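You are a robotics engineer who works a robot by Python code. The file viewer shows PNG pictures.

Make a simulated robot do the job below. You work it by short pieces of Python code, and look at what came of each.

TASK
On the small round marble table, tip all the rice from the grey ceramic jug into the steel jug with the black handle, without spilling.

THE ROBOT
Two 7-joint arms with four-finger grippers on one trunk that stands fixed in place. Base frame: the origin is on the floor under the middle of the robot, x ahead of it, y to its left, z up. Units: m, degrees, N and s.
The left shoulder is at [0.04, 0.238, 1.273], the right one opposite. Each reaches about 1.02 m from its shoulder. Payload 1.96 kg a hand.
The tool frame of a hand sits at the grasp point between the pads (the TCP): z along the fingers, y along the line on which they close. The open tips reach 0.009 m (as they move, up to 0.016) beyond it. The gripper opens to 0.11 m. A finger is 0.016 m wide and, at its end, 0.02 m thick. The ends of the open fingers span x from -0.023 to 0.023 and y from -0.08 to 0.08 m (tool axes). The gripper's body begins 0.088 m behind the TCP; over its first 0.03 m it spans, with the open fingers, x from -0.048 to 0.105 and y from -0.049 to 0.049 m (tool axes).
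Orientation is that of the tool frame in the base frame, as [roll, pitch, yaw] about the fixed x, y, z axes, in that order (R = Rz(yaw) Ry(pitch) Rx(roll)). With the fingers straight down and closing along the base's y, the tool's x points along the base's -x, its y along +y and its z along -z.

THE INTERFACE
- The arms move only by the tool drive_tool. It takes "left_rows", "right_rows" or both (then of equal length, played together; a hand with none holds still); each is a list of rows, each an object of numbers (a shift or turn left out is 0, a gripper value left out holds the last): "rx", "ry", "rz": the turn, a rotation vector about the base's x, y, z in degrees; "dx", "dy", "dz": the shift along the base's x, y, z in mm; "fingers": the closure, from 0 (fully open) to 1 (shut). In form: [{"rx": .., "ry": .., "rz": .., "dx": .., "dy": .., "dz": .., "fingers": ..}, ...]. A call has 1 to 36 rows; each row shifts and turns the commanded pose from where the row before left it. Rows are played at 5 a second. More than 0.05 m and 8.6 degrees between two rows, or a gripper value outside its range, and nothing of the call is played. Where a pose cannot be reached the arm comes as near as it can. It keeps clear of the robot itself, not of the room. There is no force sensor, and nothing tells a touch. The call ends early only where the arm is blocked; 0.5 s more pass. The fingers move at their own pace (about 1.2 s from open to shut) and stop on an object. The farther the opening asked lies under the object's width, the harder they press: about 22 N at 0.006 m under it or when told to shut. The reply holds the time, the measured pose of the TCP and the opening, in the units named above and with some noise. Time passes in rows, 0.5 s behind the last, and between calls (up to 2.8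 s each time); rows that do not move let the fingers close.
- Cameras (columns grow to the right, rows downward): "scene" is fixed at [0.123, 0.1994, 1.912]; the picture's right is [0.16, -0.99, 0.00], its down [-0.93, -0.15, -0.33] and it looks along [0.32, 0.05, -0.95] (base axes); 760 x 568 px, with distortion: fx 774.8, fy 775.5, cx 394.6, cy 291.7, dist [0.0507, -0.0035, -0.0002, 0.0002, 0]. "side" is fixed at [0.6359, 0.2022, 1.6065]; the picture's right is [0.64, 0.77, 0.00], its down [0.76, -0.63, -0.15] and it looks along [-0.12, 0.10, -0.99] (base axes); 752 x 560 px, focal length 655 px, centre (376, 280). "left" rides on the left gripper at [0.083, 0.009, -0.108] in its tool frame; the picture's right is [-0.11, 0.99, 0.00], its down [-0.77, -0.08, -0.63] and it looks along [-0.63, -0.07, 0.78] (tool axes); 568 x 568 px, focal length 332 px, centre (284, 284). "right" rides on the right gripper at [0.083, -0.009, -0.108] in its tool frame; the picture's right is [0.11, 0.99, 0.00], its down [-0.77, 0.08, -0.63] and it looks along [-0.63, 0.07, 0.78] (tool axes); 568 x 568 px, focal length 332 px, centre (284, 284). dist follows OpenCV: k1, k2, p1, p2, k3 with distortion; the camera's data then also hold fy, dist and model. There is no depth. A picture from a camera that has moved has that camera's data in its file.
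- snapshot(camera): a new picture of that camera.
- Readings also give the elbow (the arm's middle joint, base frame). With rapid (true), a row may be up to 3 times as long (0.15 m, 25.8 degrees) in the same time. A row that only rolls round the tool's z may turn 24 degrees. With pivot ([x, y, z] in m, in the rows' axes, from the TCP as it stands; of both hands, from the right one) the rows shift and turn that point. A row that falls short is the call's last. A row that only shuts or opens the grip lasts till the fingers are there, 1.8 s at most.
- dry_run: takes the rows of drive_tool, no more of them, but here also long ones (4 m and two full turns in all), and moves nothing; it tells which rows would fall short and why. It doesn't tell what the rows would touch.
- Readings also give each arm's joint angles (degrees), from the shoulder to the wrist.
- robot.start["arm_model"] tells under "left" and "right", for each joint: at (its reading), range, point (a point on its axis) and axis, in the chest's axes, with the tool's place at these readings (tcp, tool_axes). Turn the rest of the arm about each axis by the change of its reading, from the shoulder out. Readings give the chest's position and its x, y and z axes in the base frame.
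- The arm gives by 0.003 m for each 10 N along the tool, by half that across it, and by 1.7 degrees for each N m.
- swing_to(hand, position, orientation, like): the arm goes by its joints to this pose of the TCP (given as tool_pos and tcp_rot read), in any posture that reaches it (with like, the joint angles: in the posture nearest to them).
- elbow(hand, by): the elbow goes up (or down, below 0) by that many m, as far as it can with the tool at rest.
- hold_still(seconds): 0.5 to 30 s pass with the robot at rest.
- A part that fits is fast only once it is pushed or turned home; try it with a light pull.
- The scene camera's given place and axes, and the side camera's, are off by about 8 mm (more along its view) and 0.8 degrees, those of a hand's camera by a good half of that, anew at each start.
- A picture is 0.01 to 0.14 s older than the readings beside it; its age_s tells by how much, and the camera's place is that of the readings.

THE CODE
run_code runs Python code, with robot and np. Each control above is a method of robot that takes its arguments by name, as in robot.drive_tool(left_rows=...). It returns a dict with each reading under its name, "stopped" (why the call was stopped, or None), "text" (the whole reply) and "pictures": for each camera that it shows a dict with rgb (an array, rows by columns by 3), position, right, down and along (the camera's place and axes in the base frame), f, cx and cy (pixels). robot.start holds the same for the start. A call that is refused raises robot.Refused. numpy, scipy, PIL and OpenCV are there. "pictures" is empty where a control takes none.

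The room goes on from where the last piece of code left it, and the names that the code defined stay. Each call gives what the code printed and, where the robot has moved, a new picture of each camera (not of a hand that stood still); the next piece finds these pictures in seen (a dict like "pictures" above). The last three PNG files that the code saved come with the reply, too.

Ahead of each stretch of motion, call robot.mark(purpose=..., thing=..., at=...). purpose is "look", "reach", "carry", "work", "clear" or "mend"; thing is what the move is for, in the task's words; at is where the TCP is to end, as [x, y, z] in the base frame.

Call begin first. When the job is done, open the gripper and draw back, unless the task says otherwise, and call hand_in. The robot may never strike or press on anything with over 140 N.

Request:
begin()

```text
The code runs in /workdir/runs/start0.
t: 0.0
left_tool_pos: [0.5206, 0.5134, 1.0089]
left_tcp_rot: [180.0, 0.0, -159.0]
left_opening: 0.1098
left_joint angles: [54.2, 68.3, -48.0, 101.3, 123.0, -124.9, 92.3]
left_elbow: [0.2023, 0.6401, 1.1801]
right_tool_pos: [0.6419, -0.0005, 0.9134]
right_tcp_rot: [180.0, -0.1, -159.0]
right_opening: 0.11
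right_joint angles: [71.1, 11.2, -78.7, 76.7, 107.5, -113.4, 79.4]
right_elbow: [0.4583, -0.2957, 1.1383]
chest position: [0.0017, 0.0004, 1.2737]
chest axes: [[1.0, 0.0, 0.0], [0.0, 1.0, 0.0], [0.0, 0.0, 1.0]]
at 0 s; pictures: scene, right, left, side
```

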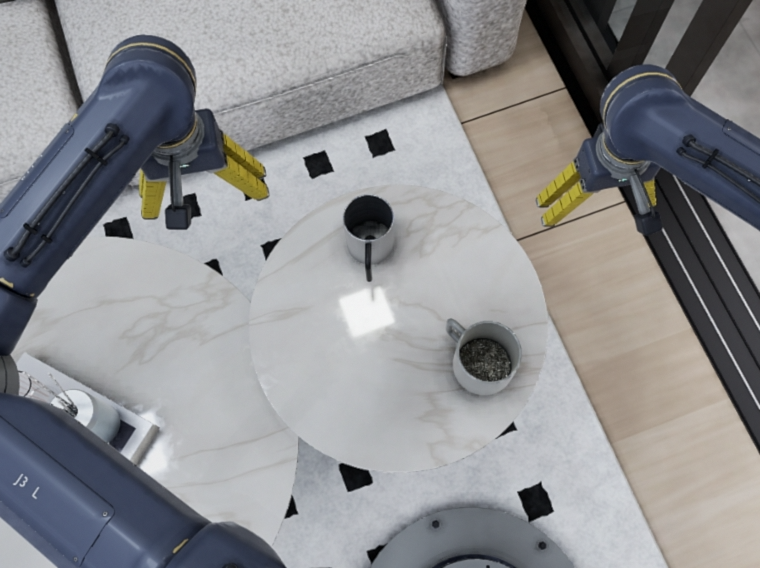

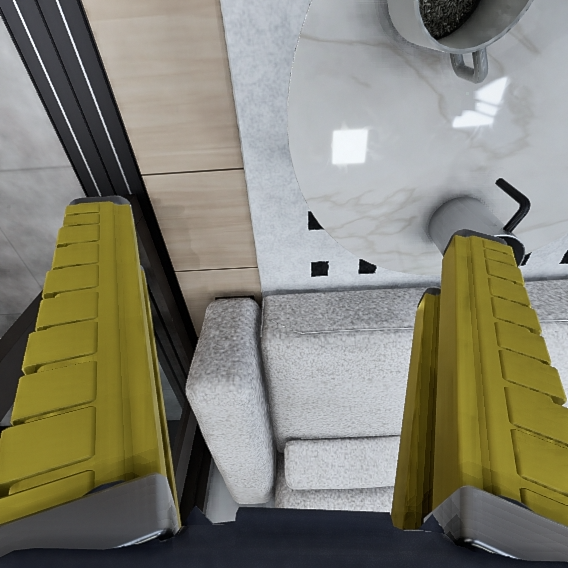

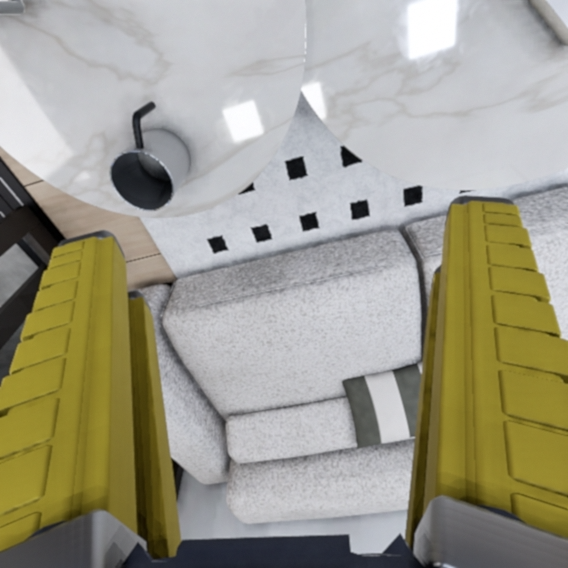

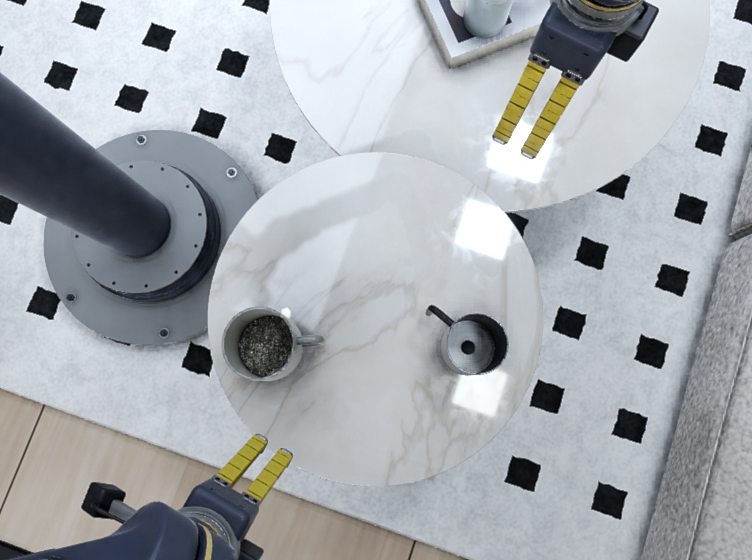

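```python
import numpy as np, cv2
from PIL import Image
S=robot.start
print(S.keys())
for k,v in S['pictures'].items():
    print(k,{a:(b if a!='rgb' else b.shape) for a,b in v.items()})
print(S['arm_model'])
def crop(img,x0,y0,x1,y1,s,name,grid=True):
    c=Image.fromarray(img[y0:y1,x0:x1]).resize(((x1-x0)*s,(y1-y0)*s),Image.BICUBIC)
    c=np.array(c)
    if grid:
        for x in range((x0//10+1)*10,x1,10):
            X=int((x-x0+0.5)*s); cv2.line(c,(X,0),(X,8),(255,0,0),1)
            if x%20==0: cv2.putText(c,str(x),(X-12,20),0,0.4,(255,0,0),1)
        for y in range((y0//10+1)*10,y1,10):
            Y=int((y-y0+0.5)*s); cv2.line(c,(0,Y),(8,Y),(255,0,0),1)
            if y%20==0: cv2.putText(c,str(y),(10,Y+4),0,0.4,(255,0,0),1)
    Image.fromarray(c).save(name)
P0=S['pictures']
crop(P0['scene']['rgb'],430,300,540,410,8,'a.png')
crop(P0['side']['rgb'],210,290,340,400,8,'b.png')
crop(P0['right']['rgb'],370,0,550,100,6,'c.png')
```

```text
dict_keys(['stopped', 'text', 't', 'left_tool_pos', 'left_tcp_rot', 'left_opening', 'left_joint angles', 'left_elbow', 'right_tool_pos', 'right_tcp_rot', 'right_opening', 'right_joint angles', 'right_elbow', 'chest position', 'chest axes', 'pictures', 'arm_model'])
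scene {'position': array([0.123 , 0.1994, 1.912 ]), 'right': array([ 0.1609, -0.987 ,  0.    ]), 'down': array([-0.9328, -0.152 , -0.3269]), 'along': array([ 0.3226,  0.0526, -0.9451]), 'f': 774.8, 'cx': 394.6, 'cy': 291.7, 'fy': 775.5, 'dist': array([ 0.0507, -0.0035, -0.0002,  0.0002,  0.    ]), 'model': 'radial', 'age_s': 0.077, 'rgb': (568, 760, 3)}
right {'position': array([ 0.5682, -0.0384,  1.0228]), 'right': array([-4.569e-01,  8.896e-01,  1.000e-04]), 'down': array([0.6917, 0.3552, 0.6288]), 'along': array([ 0.5593,  0.2874, -0.7775]), 'f': 332.5, 'cx': 284.0, 'cy': 284.0, 'age_s': 0.038, 'rgb': (568, 568, 3)}
left {'position': array([0.4392, 0.4921, 1.1178]), 'right': array([-2.581e-01,  9.661e-01,  4.000e-04]), 'down': array([0.7506, 0.2003, 0.6297]), 'along': array([ 0.6083,  0.1628, -0.7768]), 'f': 332.5, 'cx': 284.0, 'cy': 284.0, 'age_s': 0.025, 'rgb': (568, 568, 3)}
side {'position': array([0.6359, 0.2022, 1.6065]), 'right': array([0.6409, 0.7676, 0.    ]), 'down': array([ 0.7588, -0.6335, -0.1516]), 'along': array([-0.1164,  0.0972, -0.9884]), 'f': 654.8, 'cx': 376.0, 'cy': 280.0, 'age_s': 0.085, 'rgb': (560, 752, 3)}
{'left': {'at': [54.24, 68.27, -48.0, 101.34, 122.99, -124.93, 92.26], 'range': [[-66.0, 170.0], [-23.0, 147.0], [-147.0, 147.0], [2.0, 144.0], [-164.0, 164.0], [-164.0, 164.0], [-172.0, 172.0]], 'point': [[0.04, 0.1611, 0.0], [0.04, 0.2383, 0.0], [0.0799, 0.3616, -0.0287], [0.2044, 0.6403, -0.0911], [0.3164, 0.6189, -0.0775], [0.5204, 0.5132, -0.0356], [0.5204, 0.5132, -0.0906]], 'axis': [[0.0, -1.0, 0.0], [0.5844, 0.0, 0.8115], [-0.3005, -0.9289, 0.2164], [0.0701, -0.2478, -0.9663], [-0.8735, 0.4525, -0.1794], [-0.8198, -0.2791, 0.5], [-0.0002, 0.0001, 1.0]], 'slides': [False, False, False, False, False, False, False], 'tcp': [0.5205, 0.5132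, -0.2635], 'tool_axes': [[-0.9332, -0.3594, -0.0002], [-0.3594, 0.9332, -0.0002], [0.0002, -0.0001, -1.0]]}, 'right': {'at': [71.14, 11.22, -78.72, 76.68, 107.54, -113.35, 79.43], 'range': [[-66.0, 170.0], [-23.0, 147.0], [-147.0, 147.0], [2.0, 144.0], [-164.0, 164.0], [-164.0, 164.0], [-172.0, 172.0]], 'point': [[0.04, -0.1611, 0.0], [0.04, -0.2383, 0.0], [0.1632, -0.2641, -0.0421], [0.4588, -0.2926, -0.1362], [0.5364, -0.2082, -0.1422], [0.6418, 0.0, -0.1312], [0.6418, -0.0001, -0.1862]], 'axis': [[0.0, -1.0, 0.0], [-0.3232, 0.0, -0.9463], [0.9282, -0.1946, -0.3171], [0.281, -0.1918, 0.9403], [0.451, 0.8913, 0.047], [0.8517, 0.1566, -0.5001], [0.0001, -0.0001, -1.0]], 'slides': [False, False, False, False, False, False, False], 'tcp': [0.6418, -0.0001, -0.3591], 'tool_axes': [[-0.9336, -0.3582, 0.0], [-0.3582, 0.9336, -0.0001], [0.0001, -0.0001, -1.0]]}}
at 0 s; pictures: a.png, b.png, c.png
```

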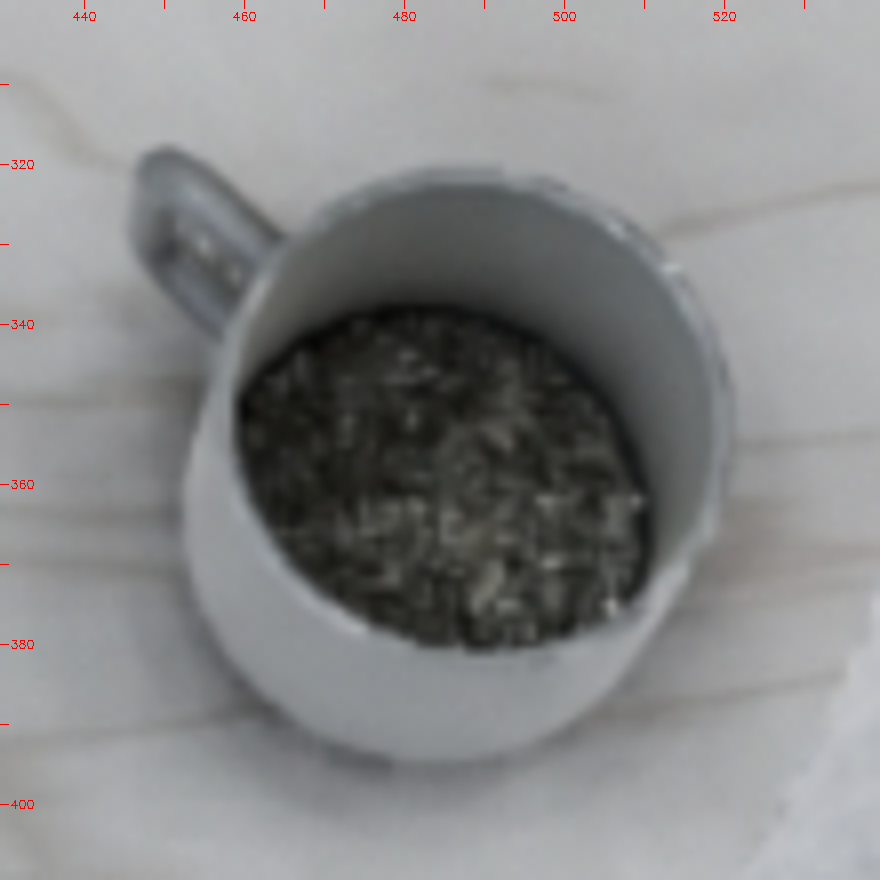

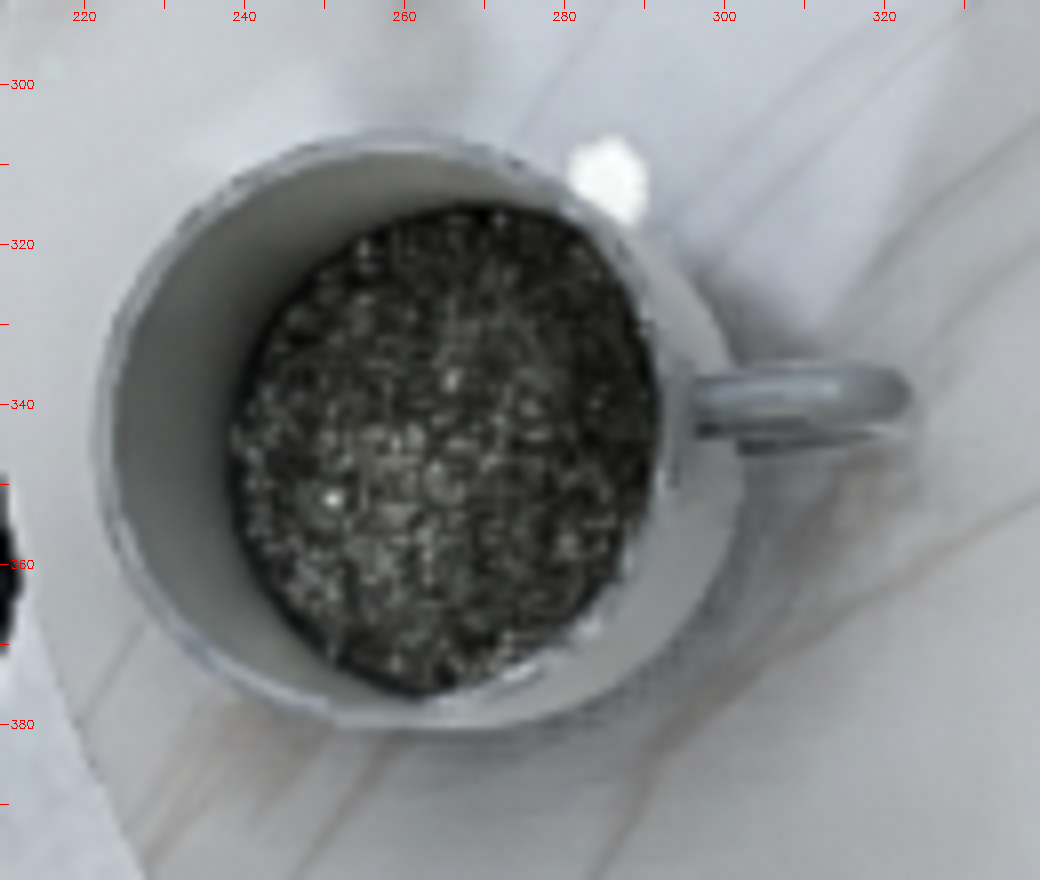

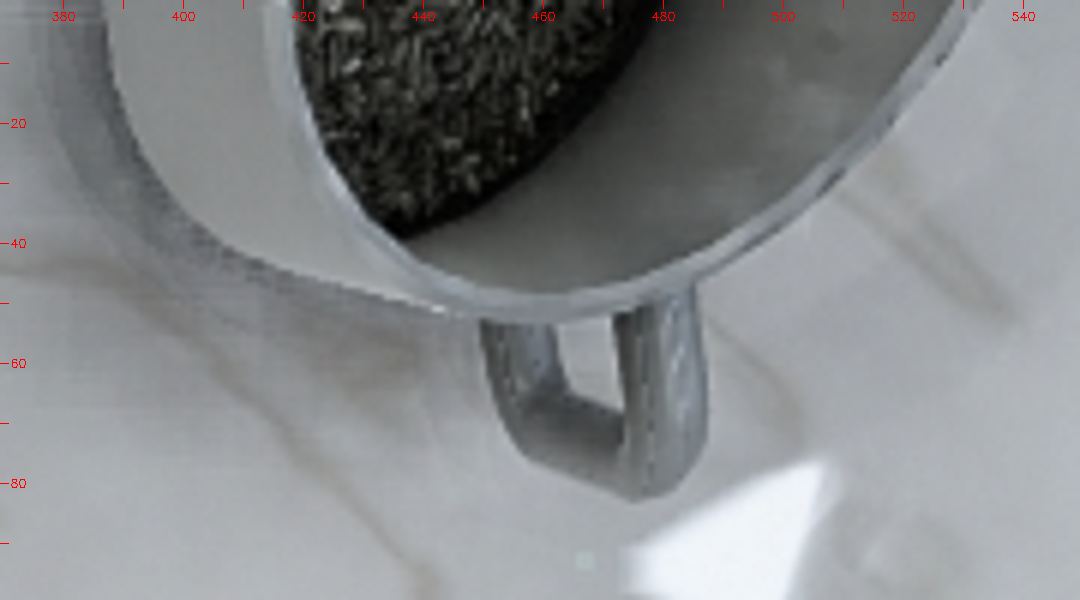

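```python
crop(P0['scene']['rgb'],320,185,420,295,8,'a.png')
crop(P0['side']['rgb'],415,290,525,390,8,'b.png')
crop(P0['left']['rgb'],95,90,205,220,7,'c.png')
```

```text
at 0 s; pictures: a.png, b.png, c.png
```

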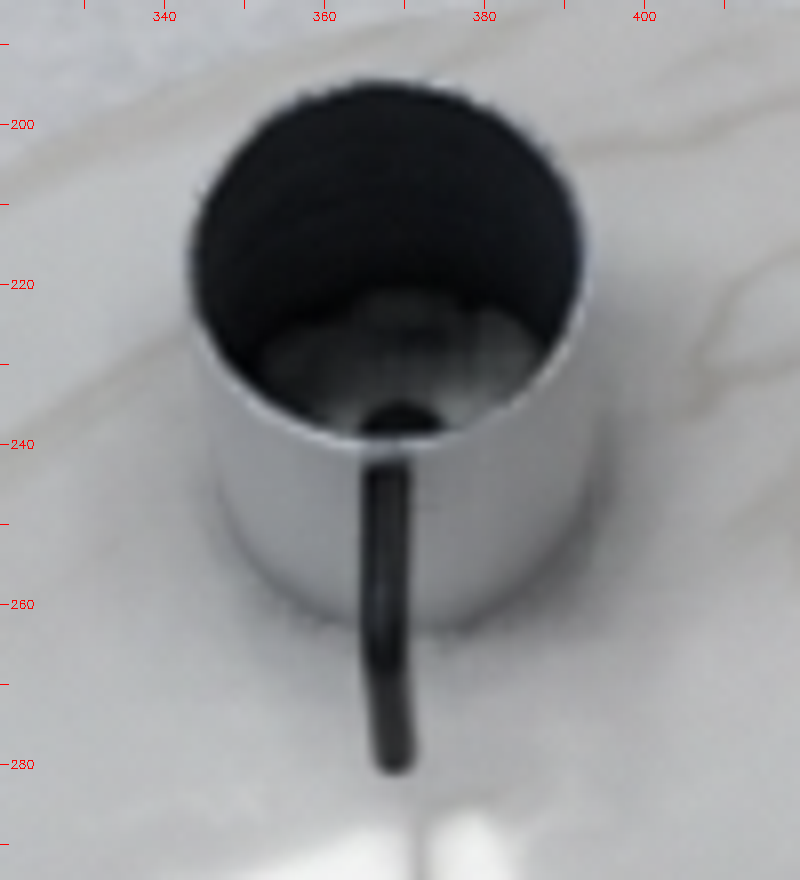

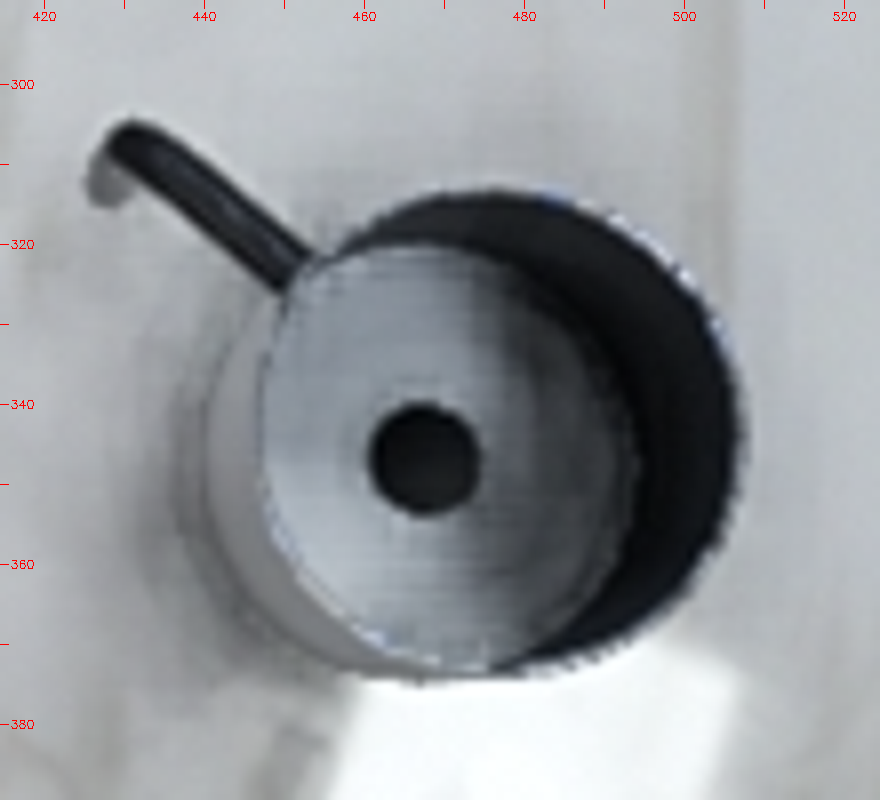

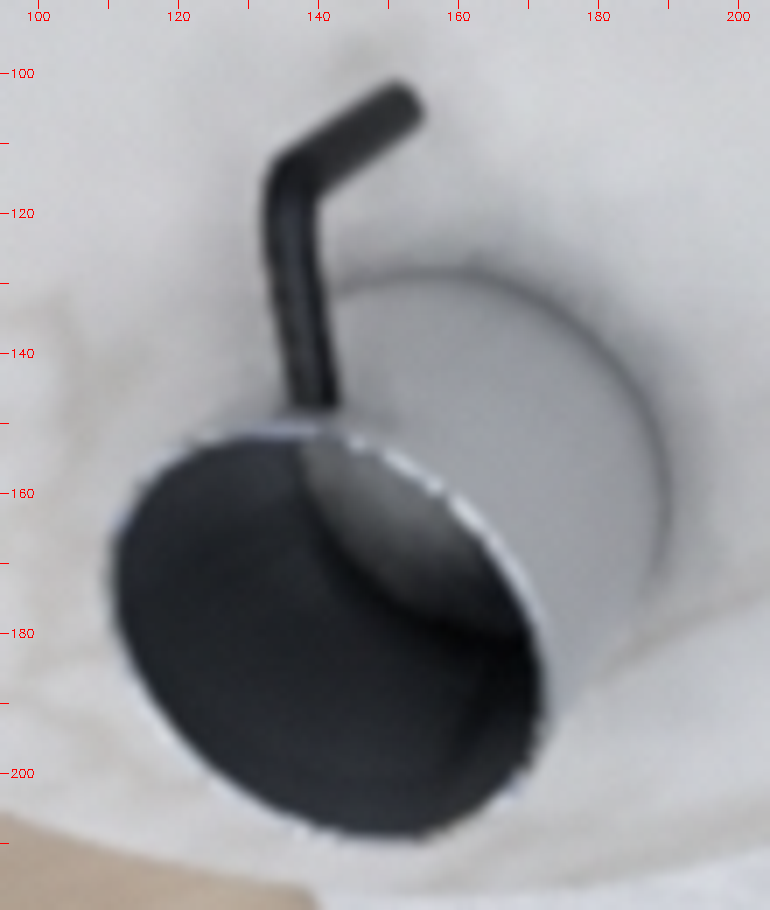

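```python
from scipy.spatial.transform import Rotation as Rot
from scipy.optimize import least_squares
def camR(c): return np.array([c['right'],c['down'],c['along']])
def proj(c,P,d=None):
    P=np.atleast_2d(np.array(P,float)); R=camR(c); pos=np.array(c['position'])
    if d is not None:
        R=R@Rot.from_rotvec(d[3:]).as_matrix().T; pos=pos+d[:3]
    q=(P-pos)@R.T; x=q[:,0]/q[:,2]; y=q[:,1]/q[:,2]
    if 'dist' in c:
        k1,k2,p1,p2,k3=c['dist']; r2=x*x+y*y; f=1+k1*r2+k2*r2*r2+k3*r2**3
        x,y=x*f+2*p1*x*y+p2*(r2+2*x*x), y*f+p1*(r2+2*y*y)+2*p2*x*y
    return np.c_[c['f']*x+c['cx'], c.get('fy',c['f'])*y+c['cy']]
def ray(c,uv,d=None):
    uv=np.atleast_2d(np.array(uv,float))
    K=np.array([[c['f'],0,c['cx']],[0,c.get('fy',c['f']),c['cy']],[0,0,1]])
    n=cv2.undistortPoints(uv.reshape(-1,1,2),K,np.array(c.get('dist',np.zeros(5)),float)).reshape(-1,2)
    R=camR(c); pos=np.array(c['position'])
    if d is not None:
        R=R@Rot.from_rotvec(d[3:]).as_matrix().T; pos=pos+d[:3]
    v=np.c_[n,np.ones(len(n))]@R
    return pos,v/np.linalg.norm(v,axis=1)[:,None]
def onz(c,uv,z,d=None):
    p,v=ray(c,uv,d); t=(z-p[2])/v[:,2]; return p+t[:,None]*v
def tri(obs):
    A=np.zeros((3,3));b=np.zeros(3);L=[]
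    for o in obs:
        p,v=ray(o[0],o[1],o[2] if len(o)>2 else None); v=v[0]; M=np.eye(3)-np.outer(v,v);A+=M;b+=M@p;L.append((p,M))
    X=np.linalg.solve(A,b); return X,[round(float(np.linalg.norm(M@(X-p))),4) for p,M in L]
sc,sd,lc,rc=P0['scene'],P0['side'],P0['left'],P0['right']
def z2(x0,y0,s,pts): return np.array([[x0+(x+0.5)/s-0.5,y0+(y+0.5)/s-0.5] for x,y in pts])
print('steel rim',tri([(sc,(368,217.3)),(sd,(476.8,343.5)),(lc,(141,179.5))]))
print('steel bottom',tri([(sc,(369.7,240.5)),(sd,(467.5,347))]))
print('steel handle tip',tri([(sc,(368.8,279)),(sd,(427.5,313)),(lc,(151.5,104.5)),(rc,(500,183))]))
print('cer rim',tri([(sc,(489.2,351)),(sd,(257.5,342.5))]))
print('cer handle top',tri([(sc,(450,321)),(sd,(320,338.5)),(rc,(479,74))]))
crop(rc['rgb'],400,160,568,290,6,'a.png')
crop(sc['rgb'],230,170,570,490,3,'b.png')
crop(sd['rgb'],190,140,560,500,3,'c.png')
```

```text
steel rim (array([0.68426918, 0.34232695, 0.6426188 ]), [0.0042, 0.0093, 0.0099])
steel bottom (array([0.68958594, 0.34581714, 0.53354396]), [0.0056, 0.0056])
steel handle tip (array([0.59903732, 0.32858741, 0.55553875]), [0.0044, 0.0098, 0.0064, 0.0057])
cer rim (array([0.48046581, 0.09870281, 0.63120691]), [0.0041, 0.0041])
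cer handle top (array([0.5263971 , 0.17078042, 0.60862203]), [0.0049, 0.0091, 0.01])
at 0 s; pictures: a.png, b.png, c.png
```

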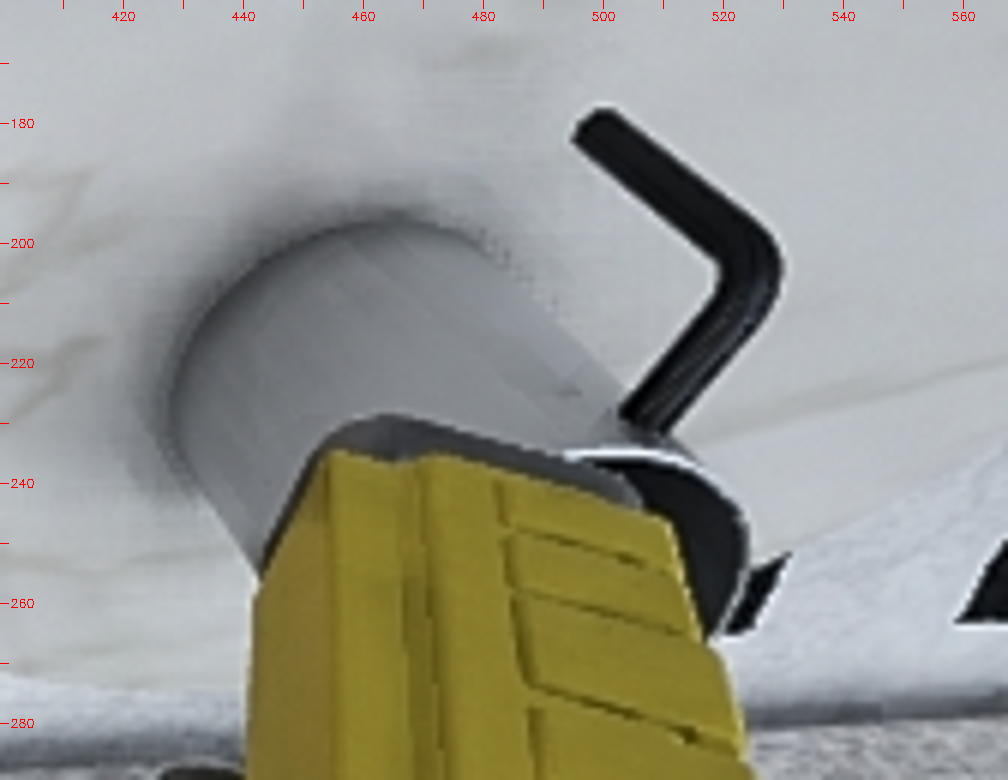

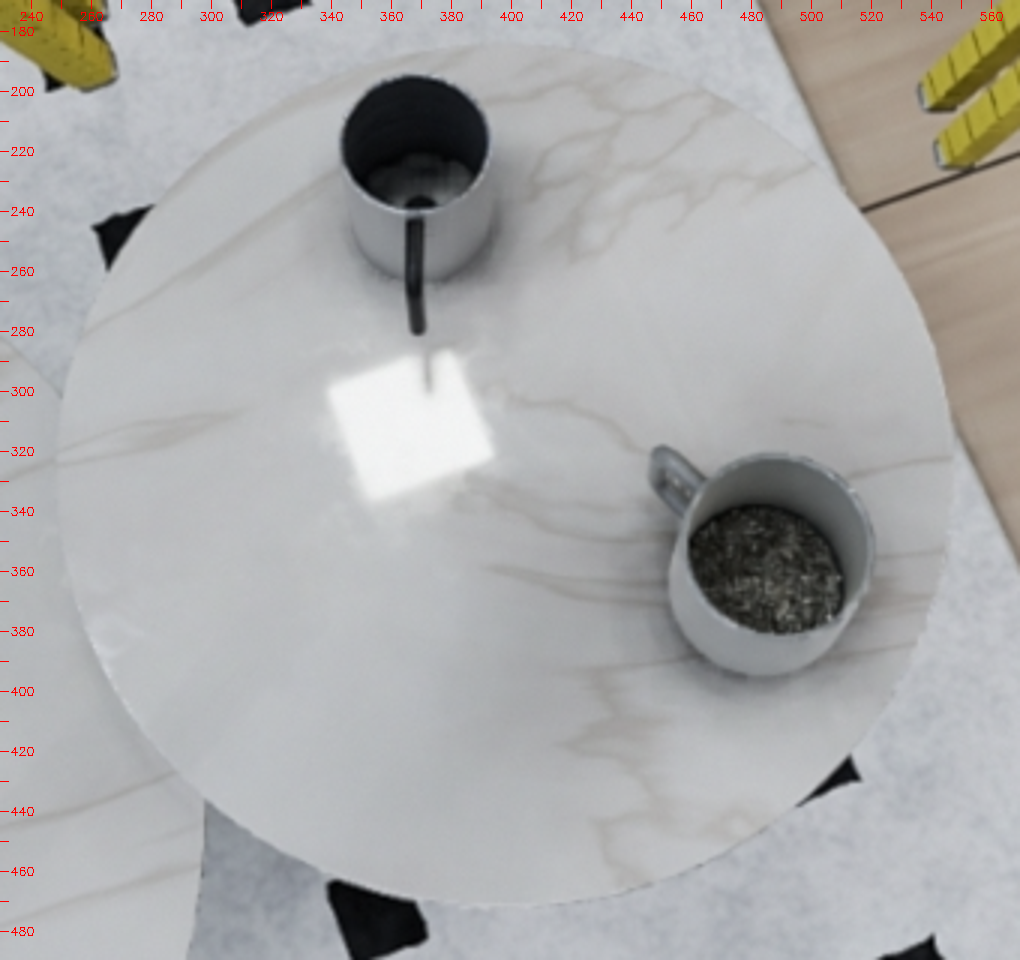

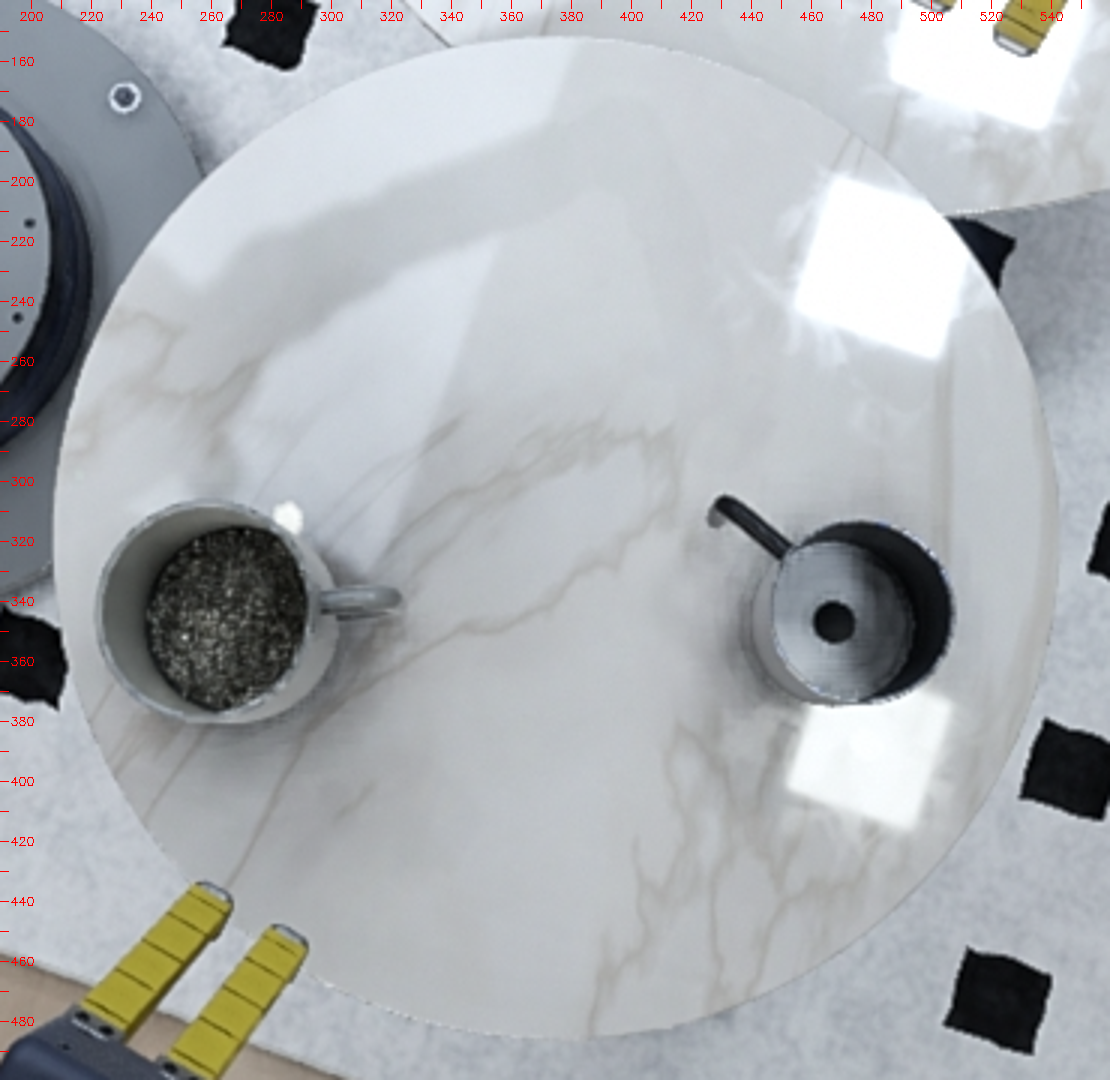

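```python
circ={ # name: list of (cam, pts)
'srim':[('scene',z2(320,185,8,[(385,79),(300,95),(232,152),(190,250),(205,340),(270,415),(375,446),(470,428),(550,360),(587,260),(560,160),(480,98)])),
        ('side',z2(415,290,8,[(490,190),(400,205),(320,262),(270,350),(260,440),(285,545),(360,630),(460,670),(570,665),(660,615),(725,525),(745,430),(722,325),(660,242),(580,203)])),
        ('left',z2(95,90,7,[(280,428),(200,442),(135,495),(108,570),(125,660),(190,755),(290,822),(400,843),(490,810),(542,740),(546,670),(515,585),(450,500),(370,445)])),
        ('right',z2(400,160,6,[(580,456),(640,452),(700,472),(740,515),(750,560),(735,610)]))],
'sbase':[('scene',z2(320,185,8,[(225,515),(265,580),(330,620),(450,630),(520,597),(575,535)])),
        ('side',z2(415,290,8,[(215,380),(203,460),(222,555),(280,630)])),
        ('left',z2(95,90,7,[(345,293),(420,272),(500,283),(580,330),(640,405),(668,490),(660,560)])),
        ('right',z2(400,160,6,[(172,430),(175,380),(210,310),(270,255),(340,225),(400,220),(460,237)]))],
'crim':[('scene',z2(430,300,8,[(470,167),(380,178),(300,228),(245,305),(222,400),(240,505),(300,595),(390,650),(490,665),(590,645),(680,580),(728,490),(735,420),(712,320),(650,235),(560,183)])),
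        ('side',z2(210,290,8,[(390,130),(290,152),(195,218),(120,320),(94,440),(115,550),(190,660),(290,715),(380,727),(480,710),(580,645),(650,550),(675,430),(660,320),(600,215),(500,150)])),
        ('right',z2(370,0,6,[(272,10),(283,90),(320,180),(380,260),(450,305),(540,320),(640,303),(730,265),(820,205),(900,125),(970,25)]))],
'table':[('scene',z2(230,170,3,[(490,44),(680,80),(810,160),(860,210),(915,290),(948,400),(950,500),(930,610),(880,720),(810,795),(700,865),(510,907),(370,888),(210,802),(110,685),(62,550),(60,410),(108,268),(152,207),(300,95)])),
        ('side',z2(190,140,3,[(570,36),(450,48),(320,95),(205,176),(120,290),(75,390),(52,540),(70,670),(140,820),(330,985),(560,1038),(750,1000),(900,905),(1010,750),(1058,540),(1040,400),(1000,295),(945,215),(800,100)]))],
}
pts={'stip':[('scene',(368.8,279)),('side',(427.5,313)),('left',(151.5,104.5)),('right',(499.5,181.5))]}
crop(lc['rgb'],0,0,450,280,2,'a.png')
crop(rc['rgb'],270,0,568,300,3,'b.png')
# check rug squares
for nm,c,uv in [('sc',sc,[(318.5,165),(380,143),(118,231),(356,477),(535.5,501)]),('sd',sd,[(523,473),(609,500),(547,397),(630,425),(570,322),(651,352),(591,254),(672,279),(690,208),(711,140),(279.5,148.5),(209,123),(131,98),(43,302)]),('lc',lc,[(217.5,244),(262,233),(309,220.5),(360,209),(413,195),(295,167.5)]),('rc',rc,[(319.5,268.5),(367,266.5)])]:
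    print(nm,np.round(onz(c,uv,0.01)[:,:2],3).tolist())
```

```text
sc [[1.102, 0.571], [1.196, 0.415], [0.822, 1.057], [0.295, 0.321], [0.309, -0.108]]
sd [[1.024, 0.33], [1.199, 0.444], [0.929, 0.492], [1.105, 0.6], [0.831, 0.656], [1.011, 0.758], [0.74, 0.811], [0.914, 0.921], [0.813, 1.081], [0.718, 1.247], [0.031, 0.388], [-0.138, 0.292], [-0.321, 0.179], [-0.034, -0.303]]
lc [[1.179, 0.421], [1.086, 0.579], [0.989, 0.736], [0.897, 0.9], [0.799, 1.059], [0.813, 0.63]]
rc [[1.169, 0.421], [1.079, 0.575]]
at 0 s; pictures: a.png, b.png
```

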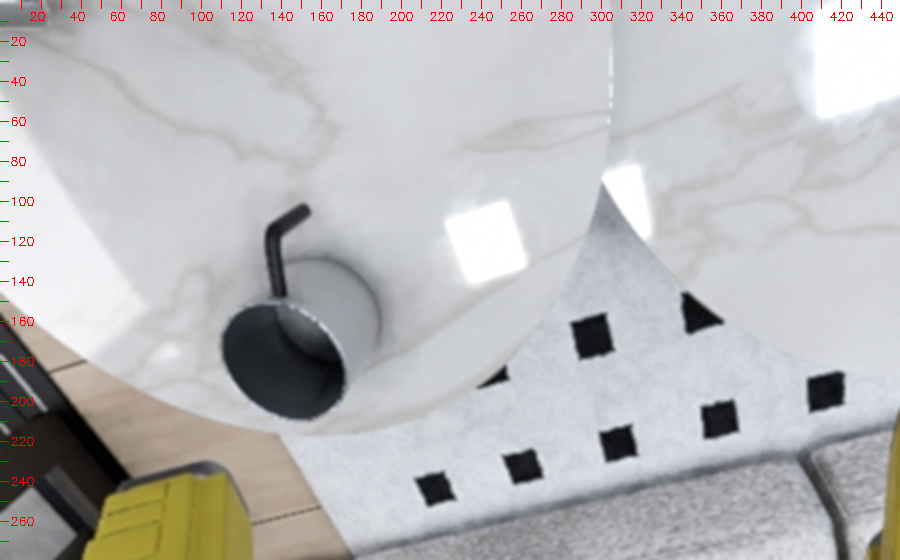

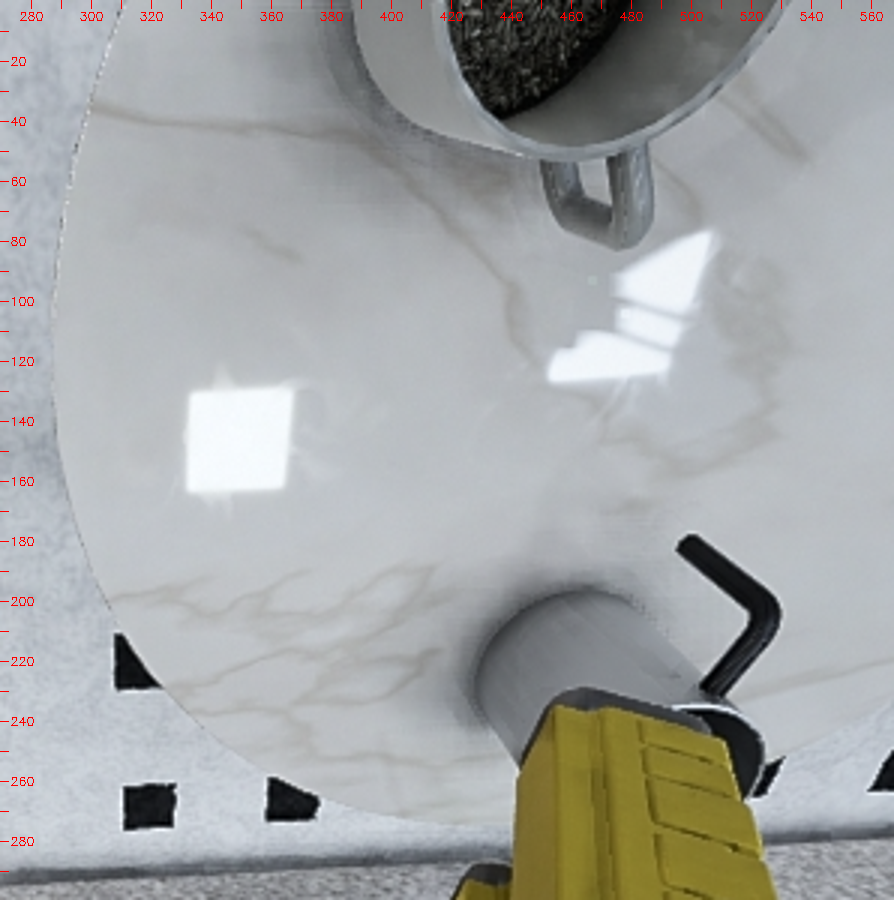

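```python
from scipy import ndimage as ndi
def blob(c,uv,r=20):
    g=c['rgb'].astype(float).mean(2); lab,n=ndi.label(g<90); l=lab[int(uv[1]),int(uv[0])]
    ys,xs=np.nonzero(lab==l); return (xs.mean(),ys.mean())
cams={'scene':sc,'side':sd,'left':lc,'right':rc}
rug={'A':[('scene',(380,143)),('side',(609,500)),('left',(217.5,244)),('right',(319.5,268.5))],
'B':[('scene',(318.5,165)),('side',(630,425)),('left',(262,233))],
'C':[('side',(651,352)),('left',(309,220.5))],
'D':[('side',(672,279)),('left',(360,209))],
'E':[('side',(690,208)),('left',(413,195))],
'F':[('side',(570,322)),('left',(295,167.5))]}
rug={k:[(c,blob(cams[c],uv)) for c,uv in v] for k,v in rug.items()}
circ['table']+= [('left',z2(0,0,2,[(610,30),(609,120),(602,180),(570,275),(507,365),(478,387),(380,425),(280,432),(160,405),(85,362),(20,312)])),
                 ('right',z2(270,0,3,[(122,5),(85,110),(63,230),(53,380),(70,510),(115,620),(162,688),(270,777),(320,802)]))]
# robot base bolts (scene & side)
pts['bolt1']=[('scene',(436,524.5)),('side',(231.5,172.5))]
print(onz(sc,[(436,524.5),(542,546)],0.02),onz(sd,[(231.5,172.5),(141,140),(164.5,333),(71,297)],0.02))
crop(sd['rgb'],30,110,280,360,4,'a.png')
crop(sc['rgb'],360,490,600,568,4,'b.png')
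```

```text
[[ 0.21804413  0.11719583  0.02      ]
 [ 0.21157256 -0.13044351  0.02      ]] [[ 0.00623662  0.25457881  0.02      ]
 [-0.20822113  0.13111081  0.02      ]
 [ 0.2205275  -0.11807455  0.02      ]
 [ 0.00403211 -0.24031605  0.02      ]]
at 0 s; pictures: a.png, b.png
```

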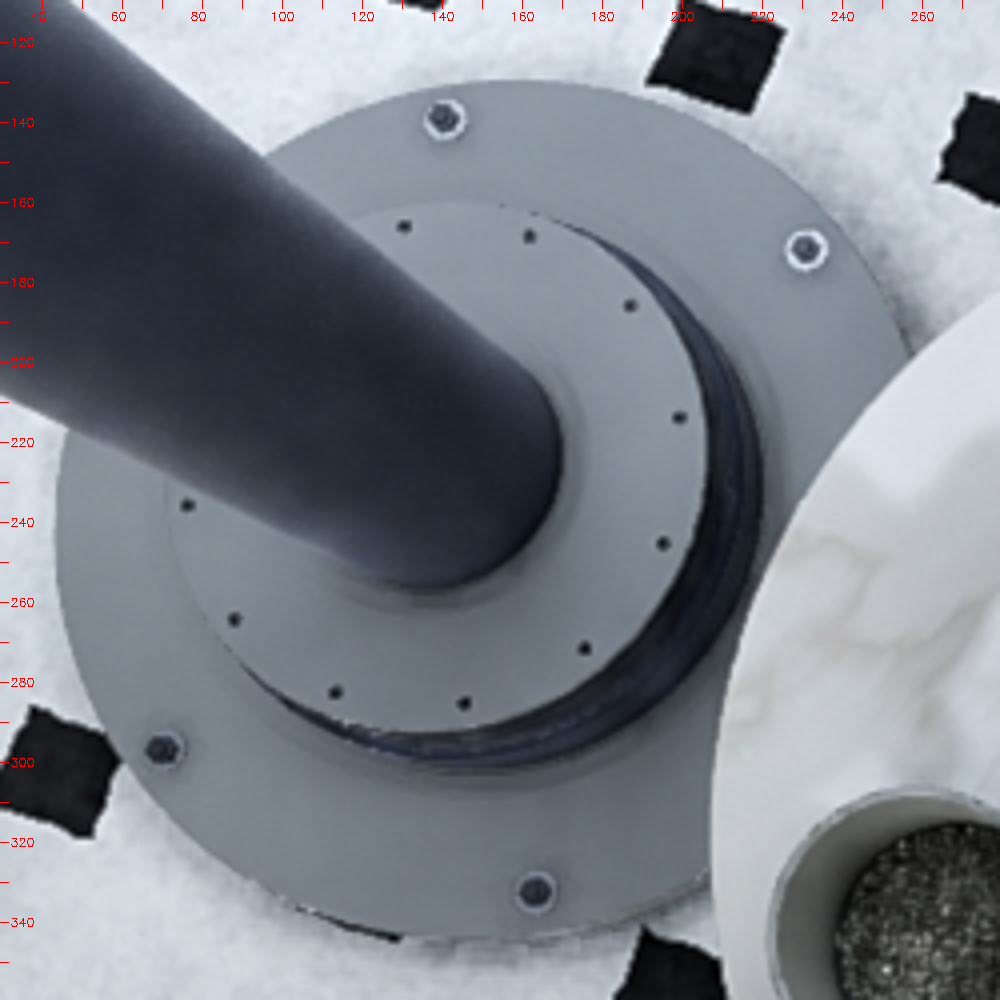

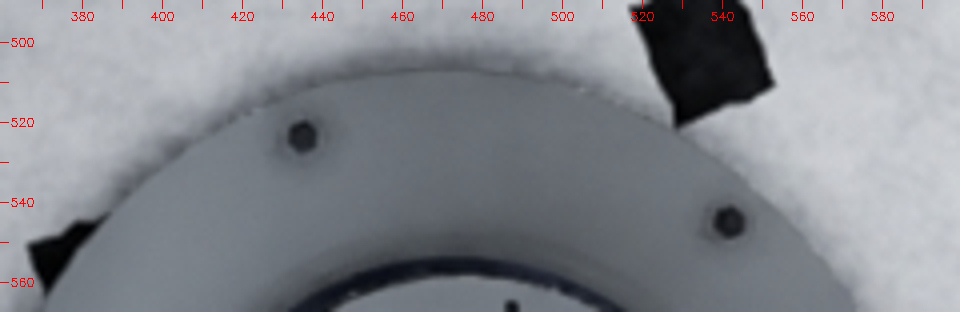

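```python
del pts['bolt1']
bolts=[('scene',(435,523.2),30),('scene',(541.8,544.5),-30),('side',(231,171.5),90),('side',(140.7,138.8),150),('side',(163.3,332),-30),('side',(70,296.3),-90)]
cn=['scene','side','left','right']
def fit(circ,pts,rug,cams,cn,prior,extra=None):
    x0=[0]*(6*len(cn)); idx={}
    def add(n,v): idx[n]=slice(len(x0),len(x0)+len(v)); x0.extend(v)
    add('steel',[.685,.343,.64,.045,.044]); add('cer',[.48,.1,.63,.055]); add('table',[.53,.25,.53,.27]); add('bolt',[.245,.03]); add('rugz',[0.008])
    for k,v in pts.items(): add(k,list(tri([(cams[c],uv) for c,uv in v])[0]))
    for k,v in rug.items(): add('r'+k,list(onz(cams[v[0][0]],v[0][1],0)[0,:2]))
    def res(x):
        D={c:x[6*i:6*i+6] for i,c in enumerate(cn)}; r=[]
        for c in cn:
            p=prior[c]; r+=list(D[c][:3]/p[0])+list(D[c][3:]/np.radians(p[1]))
        s=x[idx['steel']];ce=x[idx['cer']];t=x[idx['table']]
        C={'srim':(s[0],s[1],s[2],s[3]),'sbase':(s[0],s[1],t[2]+0.001,s[4]),'crim':ce,'table':t}
        for k,v in circ.items():
            cx,cy,z,R=C[k]
            for c,uv in v:
                Q=onz(cams[c],uv,z,D[c]); dd=np.hypot(Q[:,0]-cx,Q[:,1]-cy)-R
                dist=np.linalg.norm(Q-cams[c]['position'],axis=1)
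                r+=list(dd/dist*cams[c]['f']/(0.7 if k!='table' else 1.0))
        for k,v in pts.items():
            for c,uv in v: r+=list((proj(cams[c],x[idx[k]],D[c])[0]-uv)/1.5)
        for k,v in rug.items():
            for c,uv in v: r+=list((proj(cams[c],list(x[idx['r'+k]])+[x[idx['rugz']][0]],D[c])[0]-uv)/0.6)
        b=x[idx['bolt']]
        for c,uv,a in bolts:
            r+=list((proj(cams[c],[b[0]*np.cos(np.radians(a)),b[0]*np.sin(np.radians(a)),b[1]],D[c])[0]-uv)/0.7)
        r+=[(b[1]-0.03)/0.015,(x[idx['rugz']][0]-0.007)/0.006]
        if extra: r+=extra(x,idx,D)
        return np.array(r)
    o=least_squares(res,np.array(x0,float),x_scale=0.01,loss='soft_l1',f_scale=1.5)
    cov=np.linalg.pinv(o.jac.T@o.jac); sdv=np.sqrt(np.diag(cov))
    print('rms',np.sqrt(np.mean(o.fun**2)),'max',np.abs(o.fun).max())
    for k,s in idx.items():
        if k[0]!='r' or k=='rugz': print(k,np.round(o.x[s],4),np.round(sdv[s],4))
    D={c:o.x[6*i:6*i+6] for i,c in enumerate(cn)}
    for c in cn: print(c,np.round(D[c][:3]*1000,1),np.round(np.degrees(D[c][3:]),2))
    return o.x,idx,D
prior={'scene':(.006,.5),'side':(.006,.5),'left':(.003,.35),'right':(.003,.35)}
X,IDX,D=fit(circ,pts,rug,cams,cn,prior)
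def toolR(rpy): return Rot.from_euler('xyz',rpy,degrees=True).as_matrix()
for nm in ['scene','side']:
    im=cams[nm]['rgb'].copy(); im=cv2.resize(im,None,fx=2,fy=2,interpolation=cv2.INTER_CUBIC)
    for h in ['left','right']:
        R=toolR(S[h+'_tcp_rot']);p=np.array(S[h+'_tool_pos'])
        for sx in (-1,1):
          for sy in (-1,1):
            for yy in (.055,.075):
                u=proj(cams[nm],p+R@np.array([sx*.015,sy*yy,.009]),D[nm])[0]
                cv2.circle(im,(int(u[0]*2+1),int(u[1]*2+1)),2,(255,0,0),-1)
    Image.fromarray(im).save(nm+'.png')
```

```text
rms 0.5485601857825383 max 2.18634421284975
steel [0.6787 0.3455 0.6434 0.0446 0.045 ] [0.0023 0.0018 0.0027 0.0003 0.0005]
cer [0.4725 0.0985 0.6468 0.054 ] [0.0017 0.0014 0.0032 0.0003]
table [0.5364 0.2661 0.5253 0.2788] [0.002  0.0015 0.0033 0.0011]
bolt [0.2434 0.0622] [0.0014 0.0075]
rugz [0.007] [0.0054]
stip [0.5948 0.3305 0.5544] [0.0024 0.0022 0.0043]
scene [ 3.2 -7.5 -1.2] [0.17 0.35 1.02]
side [-1.6  1.7  2.1] [-0.42  0.54  0.09]
left [-0.   0.9 -0.3] [0.29 0.03 0.5 ]
right [ 1.   1.  -1.1] [ 0.42 -0.33  0.15]
at 0 s; pictures: scene.png, side.png
```

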